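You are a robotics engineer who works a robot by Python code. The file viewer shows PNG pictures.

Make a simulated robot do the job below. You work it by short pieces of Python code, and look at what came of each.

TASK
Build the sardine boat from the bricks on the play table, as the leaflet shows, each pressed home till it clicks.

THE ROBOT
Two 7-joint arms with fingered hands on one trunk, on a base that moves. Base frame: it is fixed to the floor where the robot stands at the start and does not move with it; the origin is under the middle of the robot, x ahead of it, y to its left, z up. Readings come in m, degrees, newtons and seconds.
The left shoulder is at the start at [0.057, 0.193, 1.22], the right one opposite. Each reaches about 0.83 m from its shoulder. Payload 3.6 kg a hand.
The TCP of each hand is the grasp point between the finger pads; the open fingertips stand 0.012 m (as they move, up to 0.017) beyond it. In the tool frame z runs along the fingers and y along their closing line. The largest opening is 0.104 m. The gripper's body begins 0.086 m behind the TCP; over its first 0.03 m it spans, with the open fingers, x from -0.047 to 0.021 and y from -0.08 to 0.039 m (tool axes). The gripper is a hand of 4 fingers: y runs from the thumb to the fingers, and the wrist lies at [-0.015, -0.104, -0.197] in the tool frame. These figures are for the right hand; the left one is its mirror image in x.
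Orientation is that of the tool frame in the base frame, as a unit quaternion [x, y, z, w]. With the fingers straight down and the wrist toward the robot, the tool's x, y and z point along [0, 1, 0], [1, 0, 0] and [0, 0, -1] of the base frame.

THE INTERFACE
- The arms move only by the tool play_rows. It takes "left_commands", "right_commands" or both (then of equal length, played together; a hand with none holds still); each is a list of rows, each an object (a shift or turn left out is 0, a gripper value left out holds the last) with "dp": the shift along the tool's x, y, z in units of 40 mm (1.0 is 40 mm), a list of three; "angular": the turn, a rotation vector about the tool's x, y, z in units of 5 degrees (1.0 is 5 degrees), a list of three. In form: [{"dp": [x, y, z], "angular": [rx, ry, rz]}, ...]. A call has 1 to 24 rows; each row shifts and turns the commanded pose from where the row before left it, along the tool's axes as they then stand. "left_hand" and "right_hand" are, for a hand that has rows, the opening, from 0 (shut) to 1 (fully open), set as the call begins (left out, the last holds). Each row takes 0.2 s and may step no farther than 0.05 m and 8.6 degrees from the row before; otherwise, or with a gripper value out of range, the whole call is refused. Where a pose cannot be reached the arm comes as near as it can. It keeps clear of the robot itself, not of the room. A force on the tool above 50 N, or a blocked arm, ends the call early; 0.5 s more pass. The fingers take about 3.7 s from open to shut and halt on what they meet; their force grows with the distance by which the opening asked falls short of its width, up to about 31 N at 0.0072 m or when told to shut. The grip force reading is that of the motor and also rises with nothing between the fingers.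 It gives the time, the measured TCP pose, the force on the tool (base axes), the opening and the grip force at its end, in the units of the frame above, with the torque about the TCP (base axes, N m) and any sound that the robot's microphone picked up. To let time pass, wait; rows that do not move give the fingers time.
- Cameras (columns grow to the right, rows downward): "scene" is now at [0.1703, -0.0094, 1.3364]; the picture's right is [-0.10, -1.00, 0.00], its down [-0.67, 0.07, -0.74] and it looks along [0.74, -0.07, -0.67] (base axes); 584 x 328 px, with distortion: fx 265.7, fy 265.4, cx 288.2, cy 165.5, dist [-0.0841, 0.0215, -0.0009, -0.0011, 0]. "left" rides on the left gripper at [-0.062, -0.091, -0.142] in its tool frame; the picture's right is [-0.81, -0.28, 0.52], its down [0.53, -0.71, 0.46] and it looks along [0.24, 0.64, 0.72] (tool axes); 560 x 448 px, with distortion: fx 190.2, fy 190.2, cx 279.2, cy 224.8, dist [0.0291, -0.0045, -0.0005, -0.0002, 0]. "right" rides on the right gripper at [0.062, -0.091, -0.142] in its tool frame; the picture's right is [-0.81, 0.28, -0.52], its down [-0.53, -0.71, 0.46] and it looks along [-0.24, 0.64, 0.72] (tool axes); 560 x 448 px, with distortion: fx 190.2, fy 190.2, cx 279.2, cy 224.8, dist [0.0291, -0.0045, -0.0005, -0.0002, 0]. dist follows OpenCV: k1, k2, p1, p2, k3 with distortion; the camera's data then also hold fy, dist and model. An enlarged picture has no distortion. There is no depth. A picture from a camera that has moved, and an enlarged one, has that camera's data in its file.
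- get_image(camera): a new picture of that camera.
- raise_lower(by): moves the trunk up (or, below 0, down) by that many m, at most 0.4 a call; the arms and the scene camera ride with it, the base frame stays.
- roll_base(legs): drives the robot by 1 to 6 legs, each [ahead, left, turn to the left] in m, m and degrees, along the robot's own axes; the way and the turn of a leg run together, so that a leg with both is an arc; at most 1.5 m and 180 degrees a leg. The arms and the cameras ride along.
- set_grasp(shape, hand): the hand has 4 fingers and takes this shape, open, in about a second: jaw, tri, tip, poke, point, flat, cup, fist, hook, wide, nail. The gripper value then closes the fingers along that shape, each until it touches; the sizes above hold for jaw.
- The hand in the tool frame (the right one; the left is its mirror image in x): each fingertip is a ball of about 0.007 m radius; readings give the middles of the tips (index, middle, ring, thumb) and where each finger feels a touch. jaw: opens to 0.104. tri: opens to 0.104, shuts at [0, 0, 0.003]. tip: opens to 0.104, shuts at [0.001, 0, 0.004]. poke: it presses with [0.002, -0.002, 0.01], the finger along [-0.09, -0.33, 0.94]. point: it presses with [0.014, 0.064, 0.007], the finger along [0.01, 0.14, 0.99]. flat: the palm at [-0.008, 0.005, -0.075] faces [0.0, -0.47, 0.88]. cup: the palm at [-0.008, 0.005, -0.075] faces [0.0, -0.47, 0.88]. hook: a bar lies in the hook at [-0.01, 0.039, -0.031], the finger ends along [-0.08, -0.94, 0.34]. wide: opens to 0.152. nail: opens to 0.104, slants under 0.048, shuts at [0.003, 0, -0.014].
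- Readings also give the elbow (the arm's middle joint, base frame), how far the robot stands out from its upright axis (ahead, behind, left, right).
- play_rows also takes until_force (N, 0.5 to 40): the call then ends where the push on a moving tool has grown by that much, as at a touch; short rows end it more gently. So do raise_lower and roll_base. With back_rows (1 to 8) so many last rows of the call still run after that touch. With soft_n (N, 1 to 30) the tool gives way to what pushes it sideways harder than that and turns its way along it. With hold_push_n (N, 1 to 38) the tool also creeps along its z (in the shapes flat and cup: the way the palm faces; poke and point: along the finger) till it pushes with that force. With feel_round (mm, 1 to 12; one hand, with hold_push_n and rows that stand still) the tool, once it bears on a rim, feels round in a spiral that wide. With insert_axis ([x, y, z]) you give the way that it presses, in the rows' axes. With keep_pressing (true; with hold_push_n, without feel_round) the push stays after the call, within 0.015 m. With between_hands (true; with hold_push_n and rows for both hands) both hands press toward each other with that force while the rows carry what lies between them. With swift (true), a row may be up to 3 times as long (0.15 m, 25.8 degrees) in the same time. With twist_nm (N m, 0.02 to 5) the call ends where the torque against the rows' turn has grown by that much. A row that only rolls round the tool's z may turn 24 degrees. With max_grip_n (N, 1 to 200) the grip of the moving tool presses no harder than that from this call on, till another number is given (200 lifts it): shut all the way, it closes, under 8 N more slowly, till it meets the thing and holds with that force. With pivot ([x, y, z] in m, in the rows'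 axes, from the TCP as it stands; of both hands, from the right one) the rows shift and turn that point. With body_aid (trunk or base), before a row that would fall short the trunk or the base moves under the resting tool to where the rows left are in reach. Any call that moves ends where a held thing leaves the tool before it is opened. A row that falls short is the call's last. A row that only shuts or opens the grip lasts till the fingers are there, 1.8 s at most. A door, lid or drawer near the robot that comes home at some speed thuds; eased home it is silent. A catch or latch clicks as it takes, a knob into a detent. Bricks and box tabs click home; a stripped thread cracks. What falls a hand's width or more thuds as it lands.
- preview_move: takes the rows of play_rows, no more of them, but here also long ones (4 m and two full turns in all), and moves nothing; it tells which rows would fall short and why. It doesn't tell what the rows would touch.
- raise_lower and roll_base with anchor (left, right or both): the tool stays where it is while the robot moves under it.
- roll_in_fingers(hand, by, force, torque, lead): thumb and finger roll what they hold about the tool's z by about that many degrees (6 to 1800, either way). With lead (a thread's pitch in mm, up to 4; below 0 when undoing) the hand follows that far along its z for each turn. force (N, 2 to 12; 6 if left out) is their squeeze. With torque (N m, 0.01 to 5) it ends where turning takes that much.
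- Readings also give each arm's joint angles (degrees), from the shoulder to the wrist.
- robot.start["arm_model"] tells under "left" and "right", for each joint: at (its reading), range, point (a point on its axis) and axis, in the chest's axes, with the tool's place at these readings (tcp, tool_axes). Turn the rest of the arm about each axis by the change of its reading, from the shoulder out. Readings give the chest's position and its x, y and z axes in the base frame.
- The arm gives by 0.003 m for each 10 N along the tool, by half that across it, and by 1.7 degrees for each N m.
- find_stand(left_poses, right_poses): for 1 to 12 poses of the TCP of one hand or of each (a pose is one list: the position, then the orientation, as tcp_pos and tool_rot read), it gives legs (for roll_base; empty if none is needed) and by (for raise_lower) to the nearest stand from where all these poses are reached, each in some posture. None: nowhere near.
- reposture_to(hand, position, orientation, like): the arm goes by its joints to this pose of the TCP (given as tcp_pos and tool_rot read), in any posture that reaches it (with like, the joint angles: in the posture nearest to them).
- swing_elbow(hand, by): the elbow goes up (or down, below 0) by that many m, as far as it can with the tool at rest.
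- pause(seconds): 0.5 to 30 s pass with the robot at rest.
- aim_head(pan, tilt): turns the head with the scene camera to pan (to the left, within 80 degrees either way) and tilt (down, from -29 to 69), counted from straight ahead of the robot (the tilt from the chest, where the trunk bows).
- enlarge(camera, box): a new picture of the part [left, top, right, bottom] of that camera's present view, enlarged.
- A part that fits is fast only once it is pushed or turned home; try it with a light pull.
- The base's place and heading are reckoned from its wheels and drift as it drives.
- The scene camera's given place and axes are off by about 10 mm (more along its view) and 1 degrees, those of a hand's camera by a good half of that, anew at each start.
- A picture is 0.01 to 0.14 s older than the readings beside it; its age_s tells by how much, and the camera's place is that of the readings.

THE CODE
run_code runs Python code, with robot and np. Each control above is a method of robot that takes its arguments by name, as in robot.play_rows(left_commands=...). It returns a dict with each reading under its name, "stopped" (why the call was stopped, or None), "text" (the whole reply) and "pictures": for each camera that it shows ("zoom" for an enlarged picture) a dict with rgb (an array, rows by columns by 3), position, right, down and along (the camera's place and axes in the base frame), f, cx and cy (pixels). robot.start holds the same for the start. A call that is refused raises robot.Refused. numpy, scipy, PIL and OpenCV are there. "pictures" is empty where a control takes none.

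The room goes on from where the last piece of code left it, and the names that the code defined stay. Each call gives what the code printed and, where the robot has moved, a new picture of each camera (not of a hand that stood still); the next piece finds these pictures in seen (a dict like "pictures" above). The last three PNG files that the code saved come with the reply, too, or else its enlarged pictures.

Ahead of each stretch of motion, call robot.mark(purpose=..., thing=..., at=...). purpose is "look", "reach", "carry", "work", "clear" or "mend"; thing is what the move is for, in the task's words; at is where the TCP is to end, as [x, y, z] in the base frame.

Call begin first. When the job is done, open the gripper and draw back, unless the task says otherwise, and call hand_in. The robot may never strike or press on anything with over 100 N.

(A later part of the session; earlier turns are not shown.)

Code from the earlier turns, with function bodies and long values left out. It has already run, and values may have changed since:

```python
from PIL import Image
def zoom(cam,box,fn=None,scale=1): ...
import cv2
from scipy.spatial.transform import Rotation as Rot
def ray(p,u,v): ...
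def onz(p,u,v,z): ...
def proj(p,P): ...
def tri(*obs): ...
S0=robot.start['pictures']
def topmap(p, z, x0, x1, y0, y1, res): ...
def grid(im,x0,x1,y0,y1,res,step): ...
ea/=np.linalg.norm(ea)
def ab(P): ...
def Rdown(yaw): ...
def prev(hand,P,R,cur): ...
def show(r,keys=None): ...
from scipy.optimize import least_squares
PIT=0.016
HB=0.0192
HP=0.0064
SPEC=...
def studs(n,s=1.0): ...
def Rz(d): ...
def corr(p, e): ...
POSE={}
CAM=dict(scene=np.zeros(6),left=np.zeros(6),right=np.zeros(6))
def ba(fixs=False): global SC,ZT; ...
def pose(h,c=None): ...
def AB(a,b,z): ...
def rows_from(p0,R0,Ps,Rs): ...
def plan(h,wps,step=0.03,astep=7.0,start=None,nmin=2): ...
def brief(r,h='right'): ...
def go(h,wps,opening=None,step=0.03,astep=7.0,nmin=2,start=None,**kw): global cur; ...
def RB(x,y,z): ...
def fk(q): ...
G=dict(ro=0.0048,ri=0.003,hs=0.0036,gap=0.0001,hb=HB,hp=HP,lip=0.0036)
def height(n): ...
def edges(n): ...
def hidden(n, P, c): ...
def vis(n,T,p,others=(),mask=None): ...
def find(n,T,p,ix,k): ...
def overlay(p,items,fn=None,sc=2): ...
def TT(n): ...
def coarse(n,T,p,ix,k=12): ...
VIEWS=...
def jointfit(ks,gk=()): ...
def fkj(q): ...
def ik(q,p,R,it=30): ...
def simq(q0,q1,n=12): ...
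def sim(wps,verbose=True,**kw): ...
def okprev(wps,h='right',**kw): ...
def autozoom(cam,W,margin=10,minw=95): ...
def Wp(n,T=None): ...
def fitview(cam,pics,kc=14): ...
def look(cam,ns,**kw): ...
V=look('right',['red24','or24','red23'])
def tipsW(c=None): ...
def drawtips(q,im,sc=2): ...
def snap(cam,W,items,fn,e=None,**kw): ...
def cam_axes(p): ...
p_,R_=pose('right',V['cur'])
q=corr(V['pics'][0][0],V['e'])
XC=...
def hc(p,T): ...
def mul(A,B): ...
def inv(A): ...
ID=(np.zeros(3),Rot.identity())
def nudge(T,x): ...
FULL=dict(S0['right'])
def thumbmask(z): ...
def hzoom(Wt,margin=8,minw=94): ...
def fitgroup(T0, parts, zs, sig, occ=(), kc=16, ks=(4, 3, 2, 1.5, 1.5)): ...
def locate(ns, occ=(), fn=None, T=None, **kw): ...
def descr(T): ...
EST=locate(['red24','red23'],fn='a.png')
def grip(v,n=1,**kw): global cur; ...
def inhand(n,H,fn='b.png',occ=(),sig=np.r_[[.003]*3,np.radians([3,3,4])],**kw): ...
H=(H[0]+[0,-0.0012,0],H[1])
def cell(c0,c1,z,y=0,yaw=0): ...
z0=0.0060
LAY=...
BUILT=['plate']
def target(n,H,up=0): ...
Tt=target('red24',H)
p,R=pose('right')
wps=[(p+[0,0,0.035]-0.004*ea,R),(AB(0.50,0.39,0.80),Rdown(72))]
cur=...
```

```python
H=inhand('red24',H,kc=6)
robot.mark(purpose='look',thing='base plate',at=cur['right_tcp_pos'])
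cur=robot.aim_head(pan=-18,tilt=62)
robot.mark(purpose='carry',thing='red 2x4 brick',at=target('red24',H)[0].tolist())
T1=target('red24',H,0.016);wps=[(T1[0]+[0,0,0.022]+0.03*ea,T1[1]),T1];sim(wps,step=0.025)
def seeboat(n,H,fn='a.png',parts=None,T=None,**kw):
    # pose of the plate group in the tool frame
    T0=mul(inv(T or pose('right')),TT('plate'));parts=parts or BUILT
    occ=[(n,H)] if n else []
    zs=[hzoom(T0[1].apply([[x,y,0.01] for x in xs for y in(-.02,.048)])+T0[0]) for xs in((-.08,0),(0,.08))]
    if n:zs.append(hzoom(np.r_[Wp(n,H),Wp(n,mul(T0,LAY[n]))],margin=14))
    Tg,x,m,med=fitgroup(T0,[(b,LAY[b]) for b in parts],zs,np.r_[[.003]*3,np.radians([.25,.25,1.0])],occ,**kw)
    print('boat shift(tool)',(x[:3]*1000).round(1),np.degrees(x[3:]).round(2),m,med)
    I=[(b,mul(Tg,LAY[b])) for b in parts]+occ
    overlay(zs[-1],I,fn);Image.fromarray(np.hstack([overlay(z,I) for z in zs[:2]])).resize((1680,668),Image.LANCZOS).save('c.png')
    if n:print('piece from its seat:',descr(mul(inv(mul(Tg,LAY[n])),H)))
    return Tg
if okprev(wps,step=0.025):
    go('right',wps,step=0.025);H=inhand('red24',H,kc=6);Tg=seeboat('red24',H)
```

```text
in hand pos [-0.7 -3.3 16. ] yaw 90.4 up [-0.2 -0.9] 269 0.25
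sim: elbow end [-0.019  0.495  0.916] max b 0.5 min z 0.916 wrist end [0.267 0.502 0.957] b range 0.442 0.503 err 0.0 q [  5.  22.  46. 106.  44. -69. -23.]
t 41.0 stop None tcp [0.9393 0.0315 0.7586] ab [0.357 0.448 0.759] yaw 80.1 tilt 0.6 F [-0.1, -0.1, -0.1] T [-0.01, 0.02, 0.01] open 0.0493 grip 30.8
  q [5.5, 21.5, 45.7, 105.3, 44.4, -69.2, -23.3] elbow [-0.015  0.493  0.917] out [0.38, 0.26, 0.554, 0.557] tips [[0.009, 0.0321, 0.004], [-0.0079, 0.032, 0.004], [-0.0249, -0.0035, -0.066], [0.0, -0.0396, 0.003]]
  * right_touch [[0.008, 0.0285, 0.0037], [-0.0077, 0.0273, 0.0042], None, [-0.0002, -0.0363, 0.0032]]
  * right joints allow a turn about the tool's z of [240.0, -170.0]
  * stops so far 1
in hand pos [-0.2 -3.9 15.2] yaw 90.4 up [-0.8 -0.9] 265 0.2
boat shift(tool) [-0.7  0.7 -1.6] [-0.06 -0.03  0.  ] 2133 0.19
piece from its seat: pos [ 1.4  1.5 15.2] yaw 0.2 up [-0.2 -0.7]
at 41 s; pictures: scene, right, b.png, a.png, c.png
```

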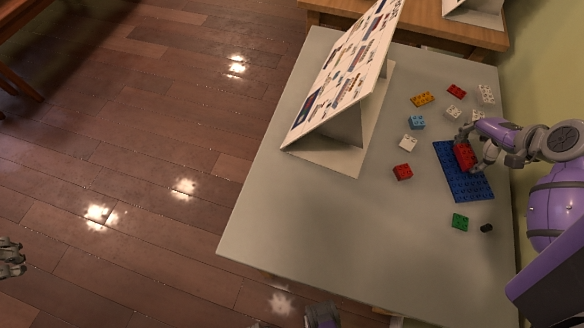

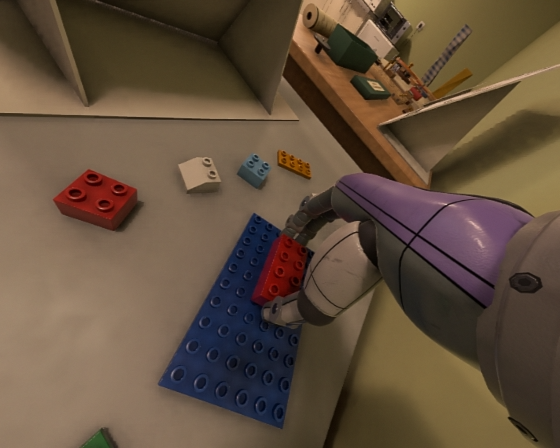

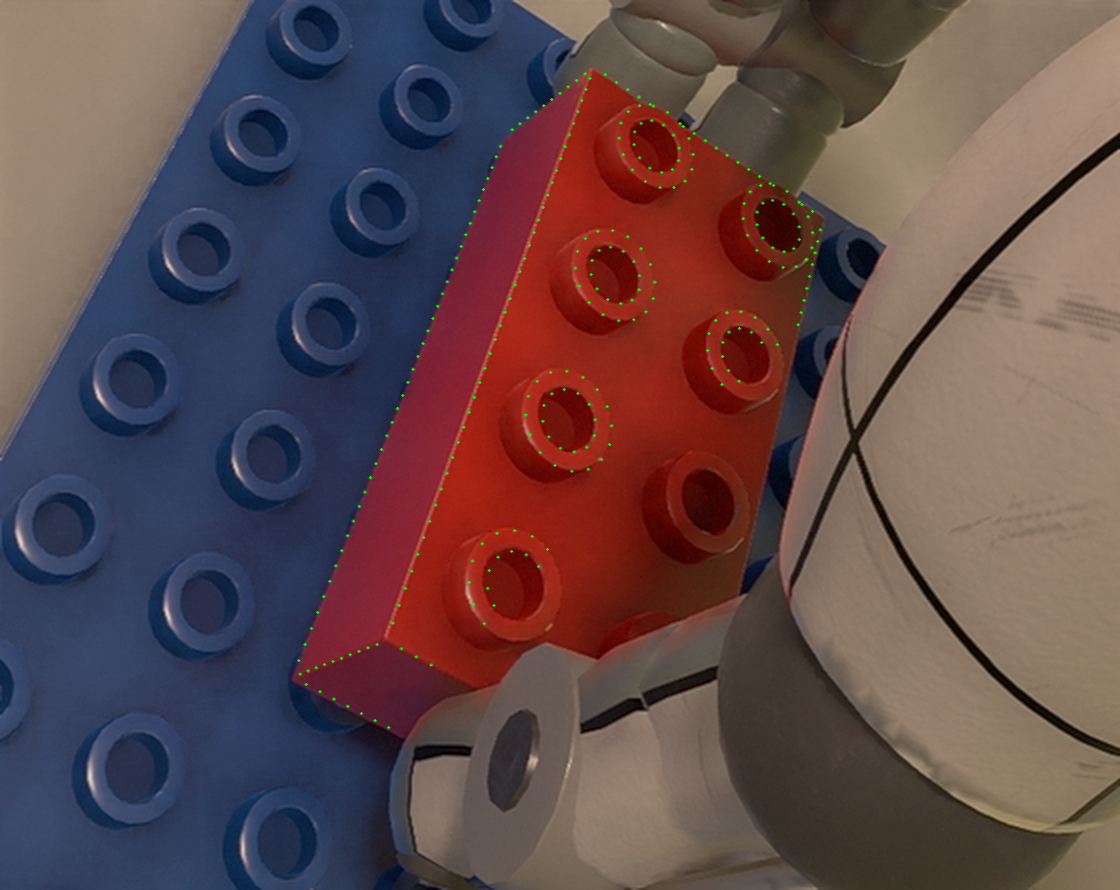

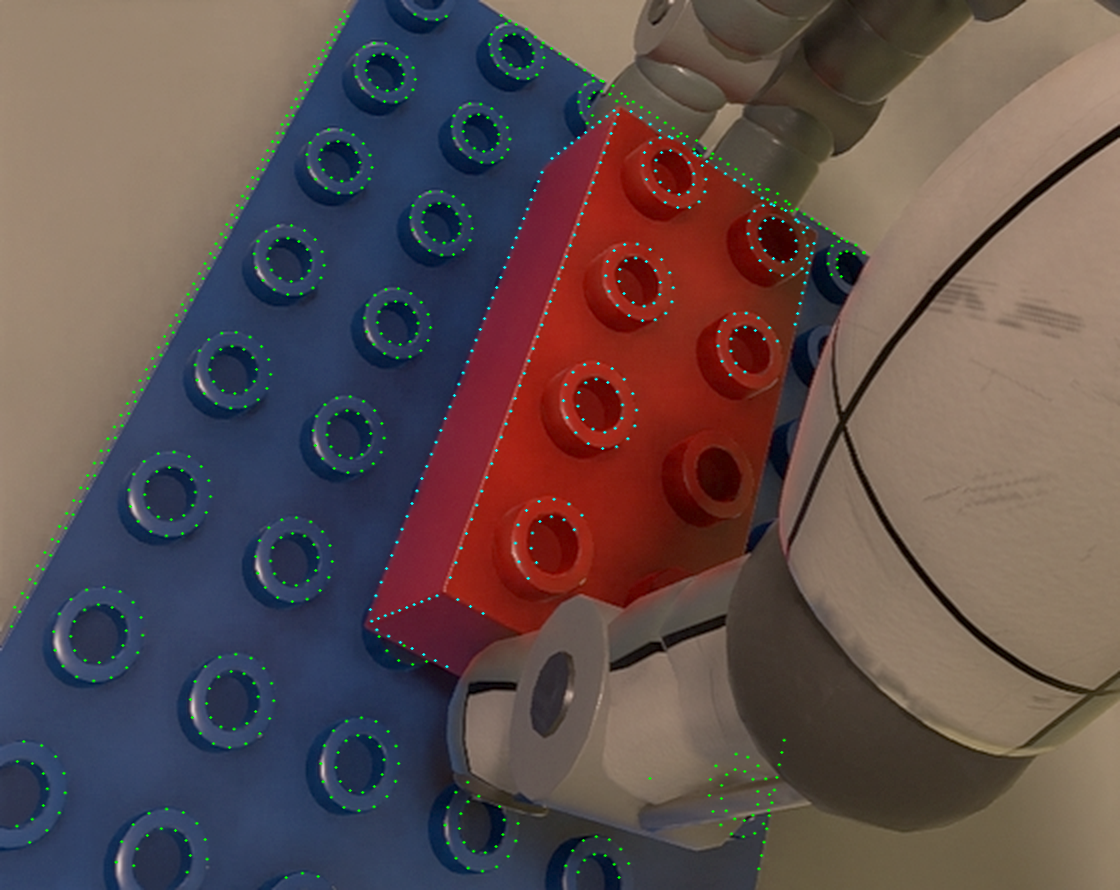

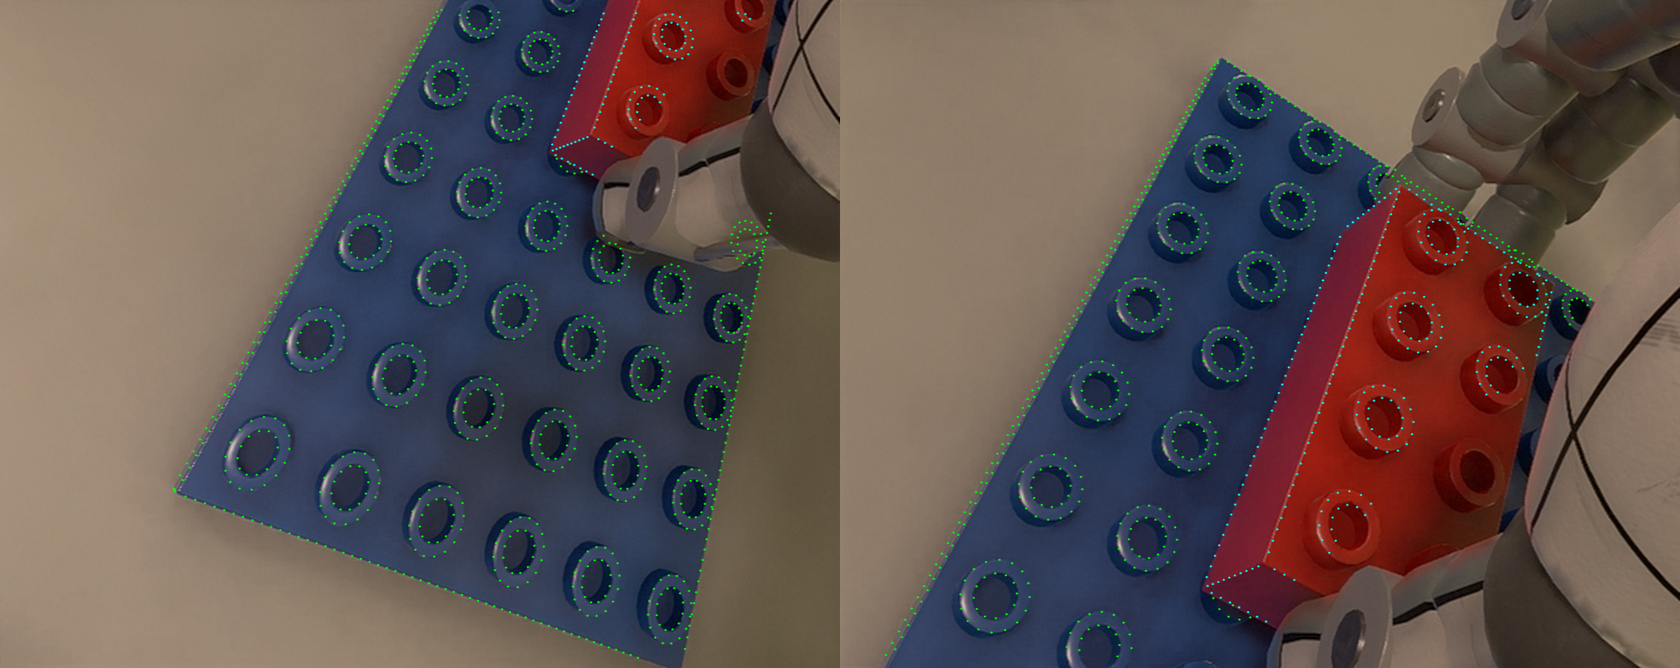

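```python
G['hq']=0.004
def height(n): return G['hq'] if n=='plate' else G['hb'] if SPEC[n][2]==HB else G['hp']
G['hq']=0.005
jointfit([3,2.5,2,1.5],['ro','ri','hs','gap','hb','hp','hq'])
for v in VIEWS:print(v['cam'],np.round(v['e'][:3]*1000,1),np.round(np.degrees(v['e'][3:]),2))
print({n:(POSE[n].round(4)) for n in POSE})
```

```text
3 23918 0.2268263430267314 {'ro': np.float64(4.5), 'ri': np.float64(2.9), 'hs': np.float64(4.12), 'gap': np.float64(0.31), 'hb': np.float64(18.96), 'hp': np.float64(5.96), 'lip': np.float64(3.17), 'hq': np.float64(5.69)}
2.5 23887 0.1819296659995797 {'ro': np.float64(4.54), 'ri': np.float64(2.89), 'hs': np.float64(4.18), 'gap': np.float64(0.3), 'hb': np.float64(18.92), 'hp': np.float64(5.94), 'lip': np.float64(3.17), 'hq': np.float64(5.81)}
2 23716 0.15447709939880155 {'ro': np.float64(4.57), 'ri': np.float64(2.88), 'hs': np.float64(4.23), 'gap': np.float64(0.29), 'hb': np.float64(18.87), 'hp': np.float64(5.93), 'lip': np.float64(3.17), 'hq': np.float64(5.83)}
1.5 23380 0.1461774302157129 {'ro': np.float64(4.58), 'ri': np.float64(2.87), 'hs': np.float64(4.27), 'gap': np.float64(0.28), 'hb': np.float64(18.82), 'hp': np.float64(5.91), 'lip': np.float64(3.17), 'hq': np.float64(5.83)}
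scene [ 1.1 -2.5  8.3] [-0.64 -0.07 -0.14]
scene [-0.1 -1.1  7. ] [-0.57  0.02 -0.16]
scene [ 0.7 -0.1  8.2] [-0.56 -0.01 -0.19]
right [-7.6 -0.5  0.5] [0.3  0.09 0.35]
right [-7.8 -4.5  1.9] [0.19 0.16 0.37]
right [-7.1 -5.1  1.8] [ 0.16 -0.04  0.46]
right [-6.6 -3.1  2.9] [0.12 0.03 0.46]
right [-4.5 -3.1  2.3] [0.18 0.06 0.4 ]
scene [ 1.1 -2.9  8.4] [-0.66  0.01 -0.05]
{'red24': array([ 0.9964,  0.344 , 65.6137]), 'red23': array([  1.0632,   0.2274, 118.4309]), 'w24a': array([ 1.1286,  0.1884, 67.5517]), 'or24': array([ 0.9505,  0.2287, 10.2172]), 'w22': array([ 0.9984,  0.1592, 26.0419]), 'w24b': array([ 1.0477,  0.1171, 52.9819]), 'or22': array([  1.0834,   0.0829, -30.6859]), 'blue': array([  0.8891,   0.1583, -12.7295]), 'slope': array([ 0.8354,  0.1079, 37.6532]), 'red22': array([ 0.7874,  0.0411, -0.2401]), 'plate': array([9.36300e-01, 9.50000e-03, 7.95179e+01]), 'green': array([ 0.8594, -0.1015, 52.1997]), 'black': array([ 9.040e-01, -1.308e-01, -1.000e-04])}
at 41 s; pictures: none, as the robot has not moved
```

```python
def twoview(n,H,Tg,fn='b.png'):
    Tw=mul(TT('plate'),inv(Tg))  # tool in the model world
    z=autozoom('scene',np.r_[Wp('plate'),Wp(n,mul(Tw,H))],margin=3);q=corr(z,CAM['scene'])
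    occ=[(n,mul(Tw,H))]
    Ts,x,m,med=fitgroup(TT('plate'),[(b,LAY[b]) for b in BUILT],[q],np.r_[[.003]*3,np.radians([.15,.15,1.])],occ,kc=10)
    print('scene plate',(x[:3]*1000).round(1),np.degrees(x[3:]).round(2),m,med)
    M=mul(Tg,inv(Ts));z2=corr(autozoom('scene',Wp(n,mul(Tw,H)),margin=3),CAM['scene'])
    z2['position']=M[0]+M[1].apply(z2['position']);z2['right'],z2['down'],z2['along']=M[1].apply(cam_axes(z2))
    Hn,x,m,med=fitgroup(H,[(n,ID)],[hzoom(Wp(n,H)),z2,z2],np.r_[[.003]*3,np.radians([3,3,4])],kc=0,ks=(3,2,1.5,1.5))
    print('two views',descr(Hn),m,med,'| from seat',descr(mul(inv(mul(Tg,LAY[n])),Hn)))
    overlay(z2,[(b,mul(Tg,LAY[b])) for b in BUILT]+[(n,Hn)],fn);return Hn
H2=twoview('red24',H,Tg)
```

```text
scene plate [ 1.  -1.2 -1. ] [-0.08  0.06 -0.03] 1634 0.12
two views pos [-0.2 -4.3 14.8] yaw 90.6 up [ 0.5 -0.4] 1048 0.18 | from seat pos [ 0.9  1.5 15.6] yaw 0.0 up [0.2 0.7]
at 41 s; pictures: b.png
```

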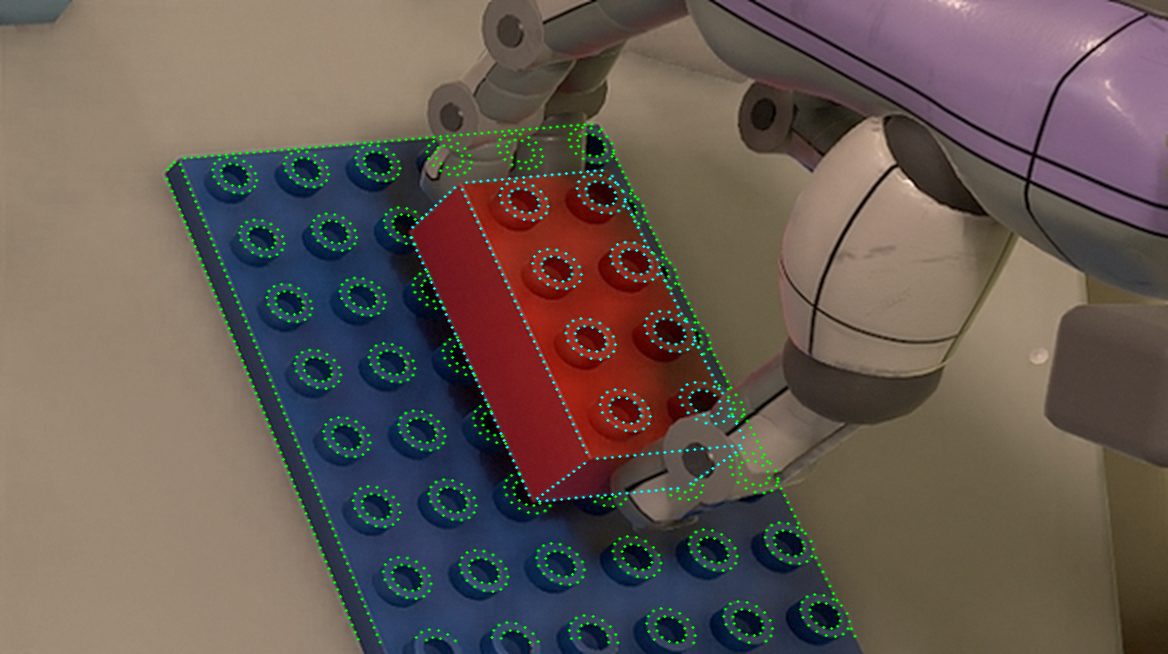

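```python
def rel(n,H,Tg,up):
    L=LAY[n];return mul(mul(Tg,(L[0]+[0,0,up],L[1])),inv(H))
def avg(A,B):return ((A[0]+B[0])/2,Rot.concatenate([A[1],B[1]]).mean())
def seat(n,H,Tg,f=6,ups=(0.010,0.007,0.0055,0.0045,0.0035,0.0025,0.0015,0.0005,-0.0005)):
    global cur
    Ts=[rel(n,H,Tg,u) for u in ups]
    cur=robot.play_rows(right_commands=rows_from(*ID,[t[0] for t in Ts],[t[1] for t in Ts]),until_force=f);brief(cur)
H=avg(H,H2)
seat('red24',H,Tg)
H=inhand('red24',H,kc=4);Tg=seeboat('red24',H);H2=twoview('red24',H,Tg)
```

```text
t 43.3 stop stopped in row 9 (right hand): the force on the tool changed by as much as was asked; the commanded pose now lies on the row's line, as far along as the tool got tcp [0.9405 0.0279 0.7471] ab [0.355 0.451 0.747] yaw 80.1 tilt 0.6 F [-0.1, 0.0, 1.3] T [0.04, -0.02, 0.02] open 0.0492 grip 31.9
  q [5.2, 20.9, 45.4, 103.7, 44.6, -67.4, -24.6] elbow [-0.02   0.495  0.916] out [0.377, 0.26, 0.554, 0.557] tips [[0.009, 0.0321, 0.004], [-0.0076, 0.0311, 0.0045], [-0.0249, -0.0035, -0.066], [0.0, -0.0396, 0.003]]
  * right_touch [[0.0086, 0.0281, 0.0039], [-0.0084, 0.0264, 0.0043], None, [0.0003, -0.0363, 0.0026]]
  * right joints allow a turn about the tool's z of [240.0, -170.0]
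  * stops so far 1
  * stopped in row 9 (right hand) the force on the tool changed by as much as was asked; the commanded pose now lies on the row's line, as far along as the tool got
in hand pos [ 0.1 -4.6 14.5] yaw 90.8 up [-0.2 -0.3] 278 0.11
boat shift(tool) [-1.6  0.1 -1.5] [-0.07 -0.03 -0.02] 2047 0.16
piece from its seat: pos [-2.   0.8  4.6] yaw -0.2 up [ 0.3 -0.1]
scene plate [ 0.9 -1.2 -1. ] [-0.08  0.07 -0.04] 1641 0.12
two views pos [ 0.1 -4.7 14.3] yaw 90.7 up [-0.  -0.4] 1043 0.21 | from seat pos [-2.2  0.8  4.8] yaw -0.1 up [0.2 0.1]
at 43 s; pictures: scene, right, a.png, c.png, b.png
```

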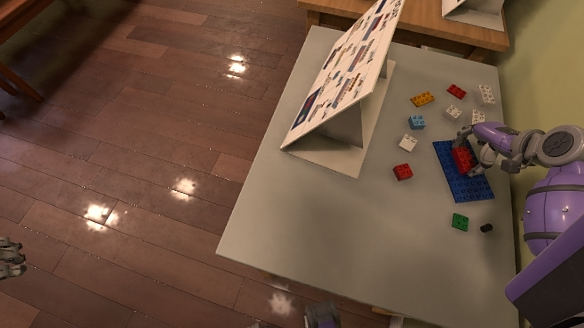

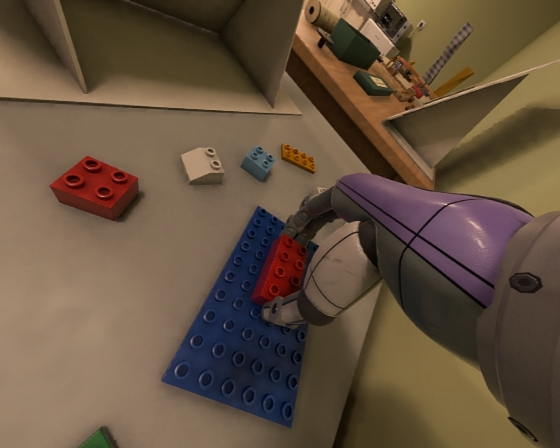

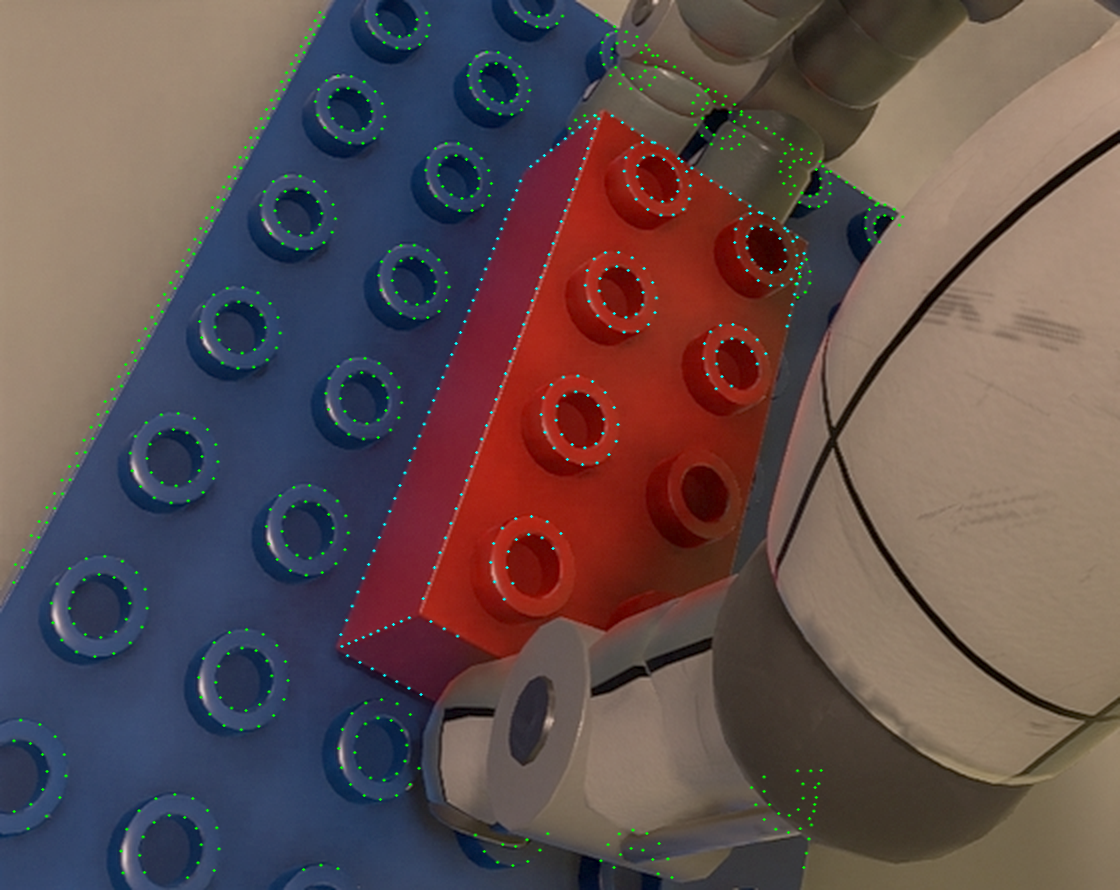

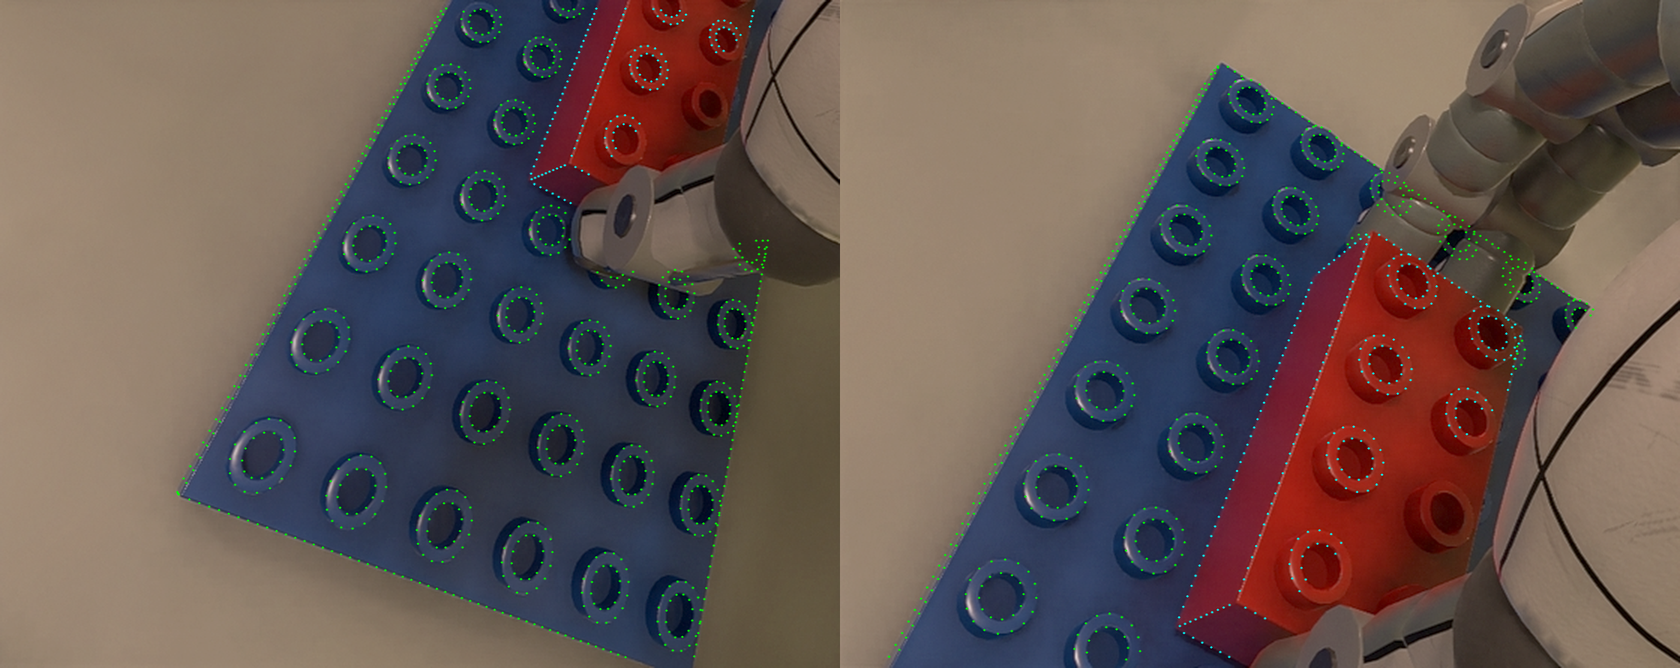

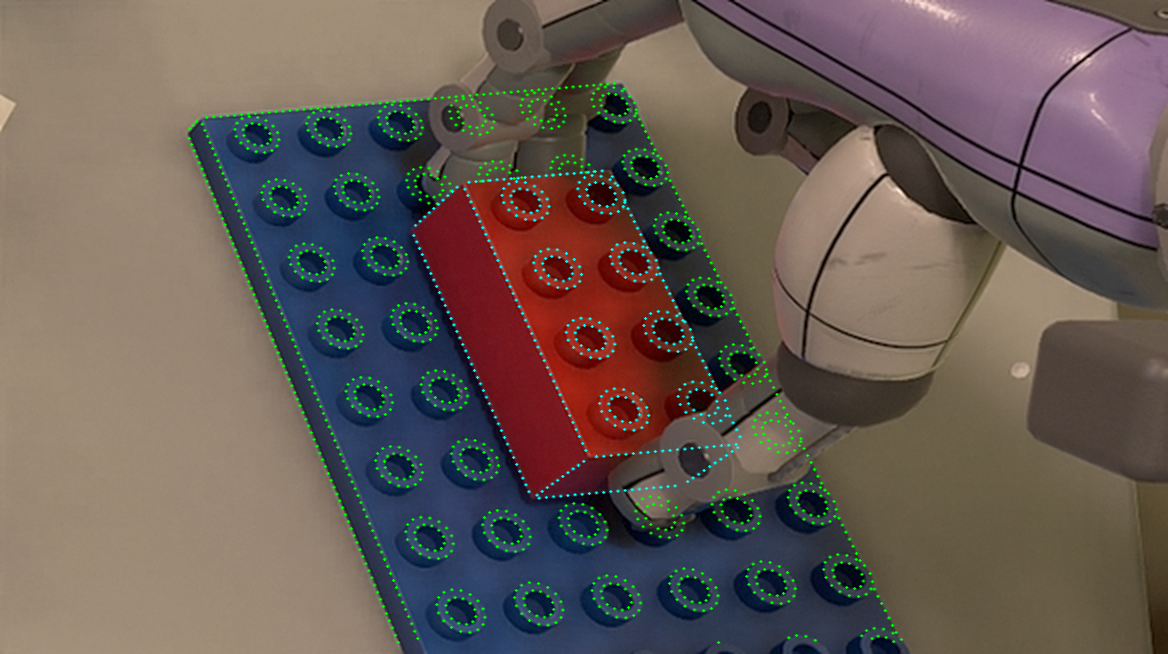

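```python
def align(n,H,Tg,up=0.0055,n_rows=2):
    global cur
    T=rel(n,H,Tg,up);rows,_,_=plan('right',[T],start=ID,step=0.008,nmin=n_rows)
    cur=robot.play_rows(right_commands=rows);brief(cur)
robot.mark(purpose='work',thing='red 2x4 brick',at=target('red24',H)[0].tolist())
align('red24',avg(H,H2),Tg,0.0052)
H=inhand('red24',H,kc=4);Tg=seeboat('red24',H)
```

```text
t 43.9 stop None tcp [0.9425 0.0312 0.748 ] ab [0.359 0.451 0.748] yaw 80.1 tilt 0.7 F [-0.6, -0.6, 0.5] T [-0.01, 0.0, 0.0] open 0.0492 grip 30.6
  q [5.7, 21.4, 45.1, 103.1, 44.5, -67.5, -24.5] elbow [-0.016  0.494  0.915] out [0.38, 0.26, 0.554, 0.559] tips [[0.009, 0.0321, 0.004], [-0.0076, 0.0311, 0.0045], [-0.0249, -0.0035, -0.066], [0.0, -0.0396, 0.003]]
  * right_touch [[0.0087, 0.0281, 0.0044], [-0.0077, 0.0271, 0.0041], None, [0.0002, -0.0359, 0.0025]]
  * right joints allow a turn about the tool's z of [240.0, -170.0]
  * stops so far 1
in hand pos [-0.  -4.6 14.6] yaw 90.8 up [ 0.4 -0.2] 281 0.11
boat shift(tool) [-1.9  1.3 -2.3] [-0.05 -0.03  0.23] 2052 0.16
piece from its seat: pos [ 0.3 -0.3  4.6] yaw 0.1 up [0.5 0.6]
at 44 s; pictures: scene, right, b.png, a.png, c.png
```

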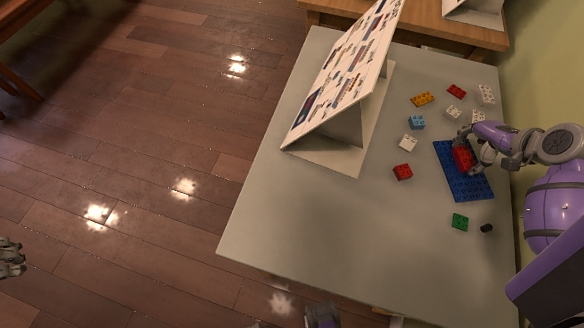

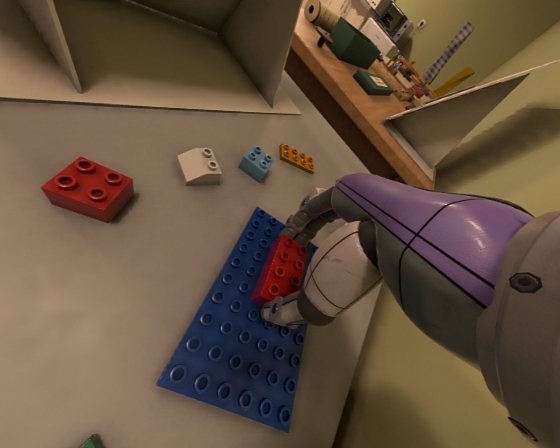

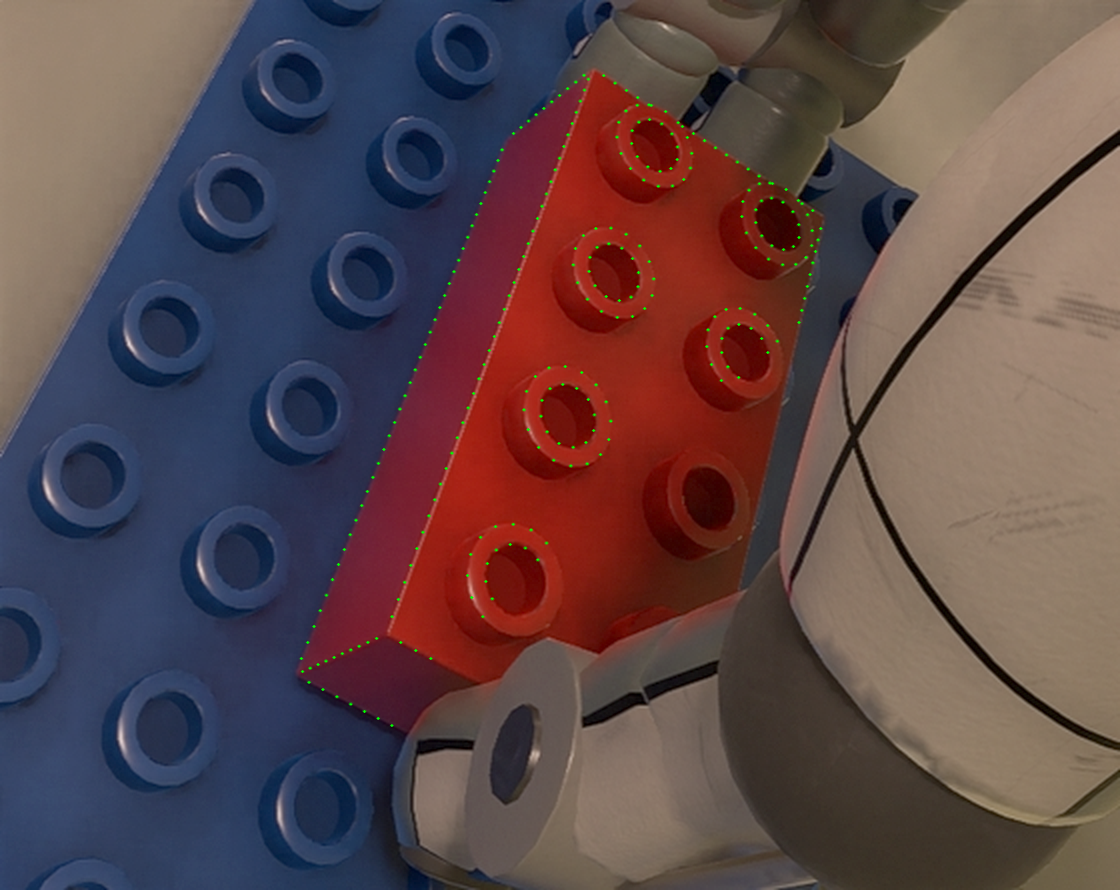

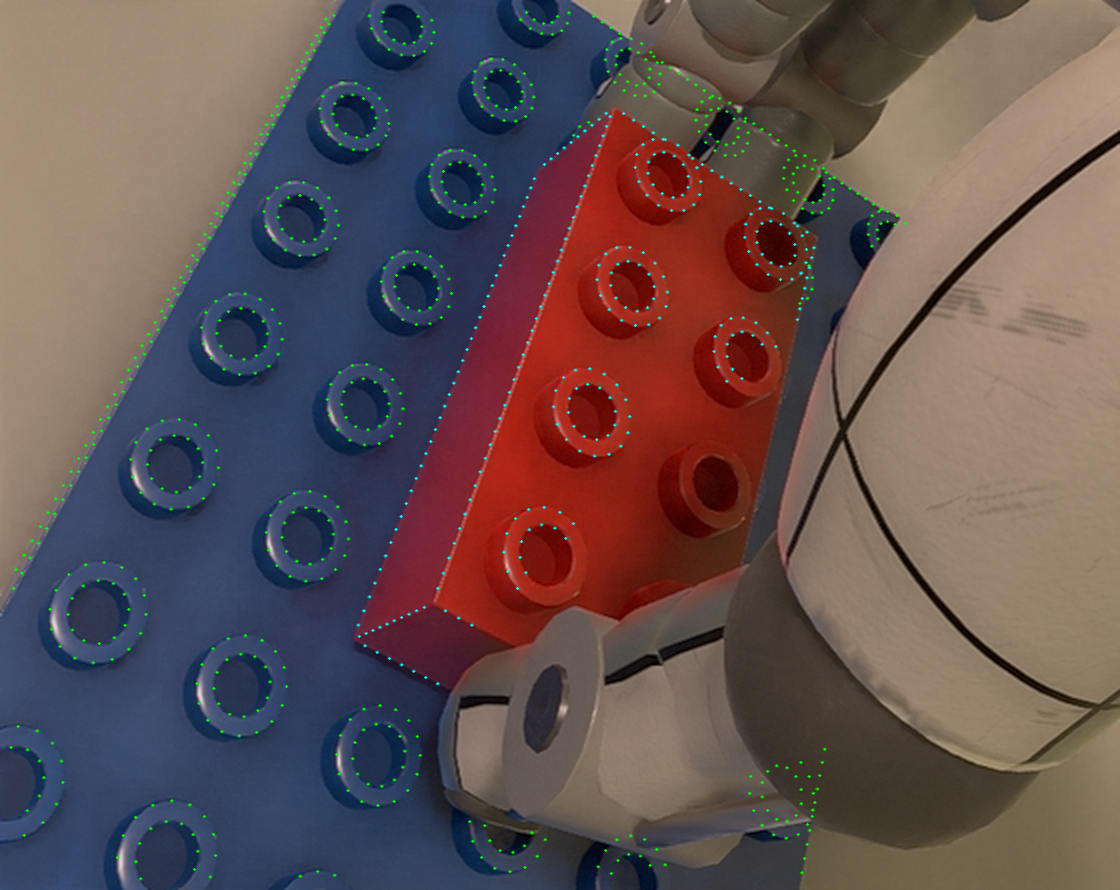

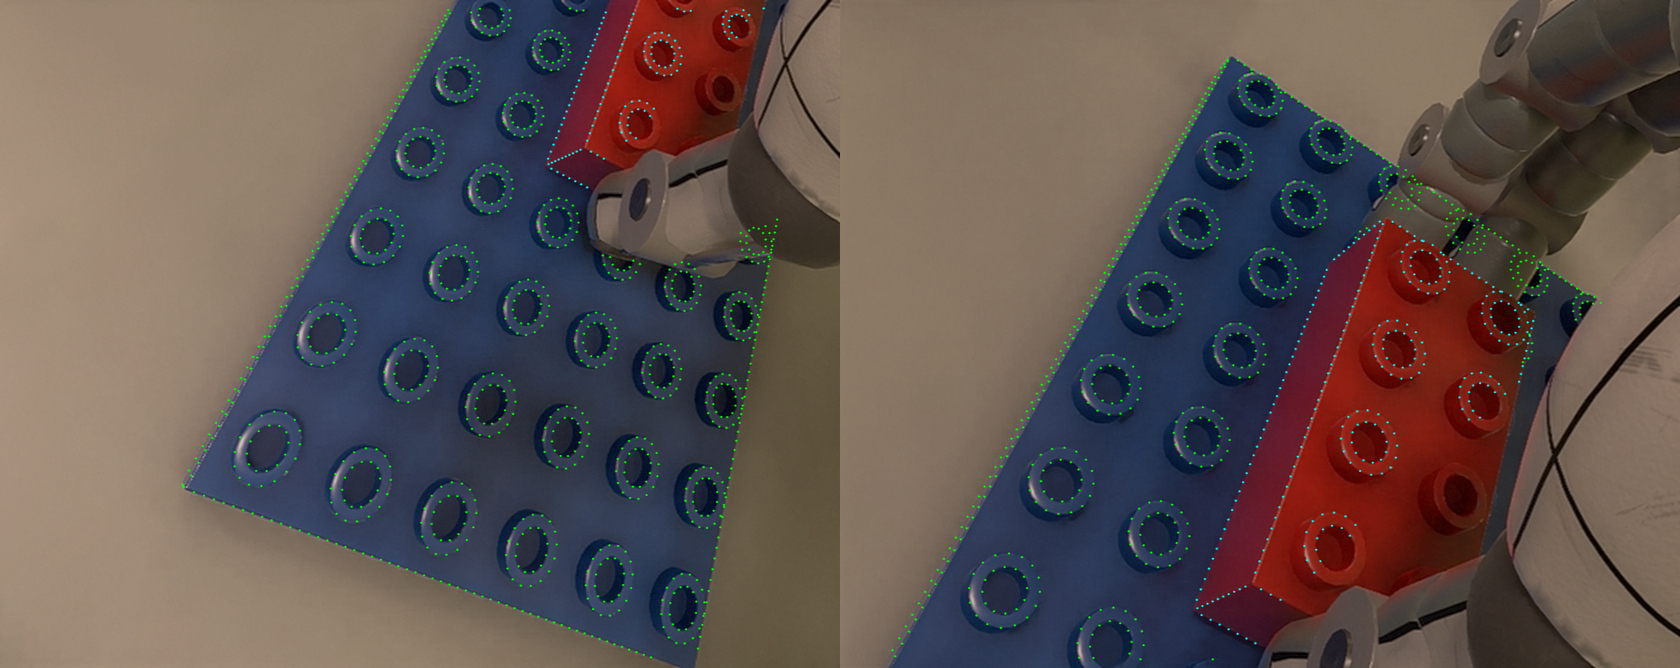

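```python
def press(f=25,feel=2,n=3,**kw):
    global cur
    a=dict(feel_round=feel) if feel else {}
    cur=robot.play_rows(right_commands=[{}]*n,hold_push_n=f,**a,**kw);brief(cur)
press(25,2)
H=inhand('red24',H,kc=12);Tg=seeboat('red24',H);H2=twoview('red24',H,Tg)
```

```text
t 60.9 stop None tcp [0.9443 0.0311 0.746 ] ab [0.359 0.452 0.746] yaw 80.1 tilt 0.6 F [-0.3, 0.0, 2.9] T [0.0, 0.02, 0.01] open 0.0482 grip 30.9
  q [4.9, 22.3, 44.5, 102.7, 45.3, -66.2, -23.9] elbow [-0.019  0.5    0.921] out [0.379, 0.26, 0.554, 0.56] tips [[0.0093, 0.0312, 0.0035], [-0.0093, 0.0315, 0.0046], [-0.0249, -0.0035, -0.066], [0.0014, -0.0406, 0.0034]]
  * left_mean force [0.06, -0.01, 0.04]
  * right_mean force [-0.23, -0.55, 4.13]
  * right_touch [[0.0088, 0.0271, 0.0036], [-0.0079, 0.027, 0.0047], None, [0.0013, -0.0372, 0.0036]]
  * right joints allow a turn about the tool's z of [240.0, -170.0]
  * the right tool went since the first touch [0.0013, -0.0003, 0.0001]
  * stops so far 1
in hand pos [ 0.6 -5.1 14.4] yaw 91.3 up [-0.2 -0. ] 276 0.11
boat shift(tool) [-4.   1.4  0.4] [ 0.59 -1.    0.64] 1569 0.27
piece from its seat: pos [-0.1  0.6  5.6] yaw -0.1 up [-0. -1.]
scene plate [ 2.6 -0.4 -1.1] [-0.07  0.05 -0.7 ] 1639 0.12
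two views pos [ 0.7 -5.4 14. ] yaw 91.3 up [-0.1  0.2] 664 0.2 | from seat pos [-0.5  0.7  6. ] yaw -0.1 up [ 0.1 -0.9]
at 61 s; pictures: scene, a.png, c.png, b.png
```

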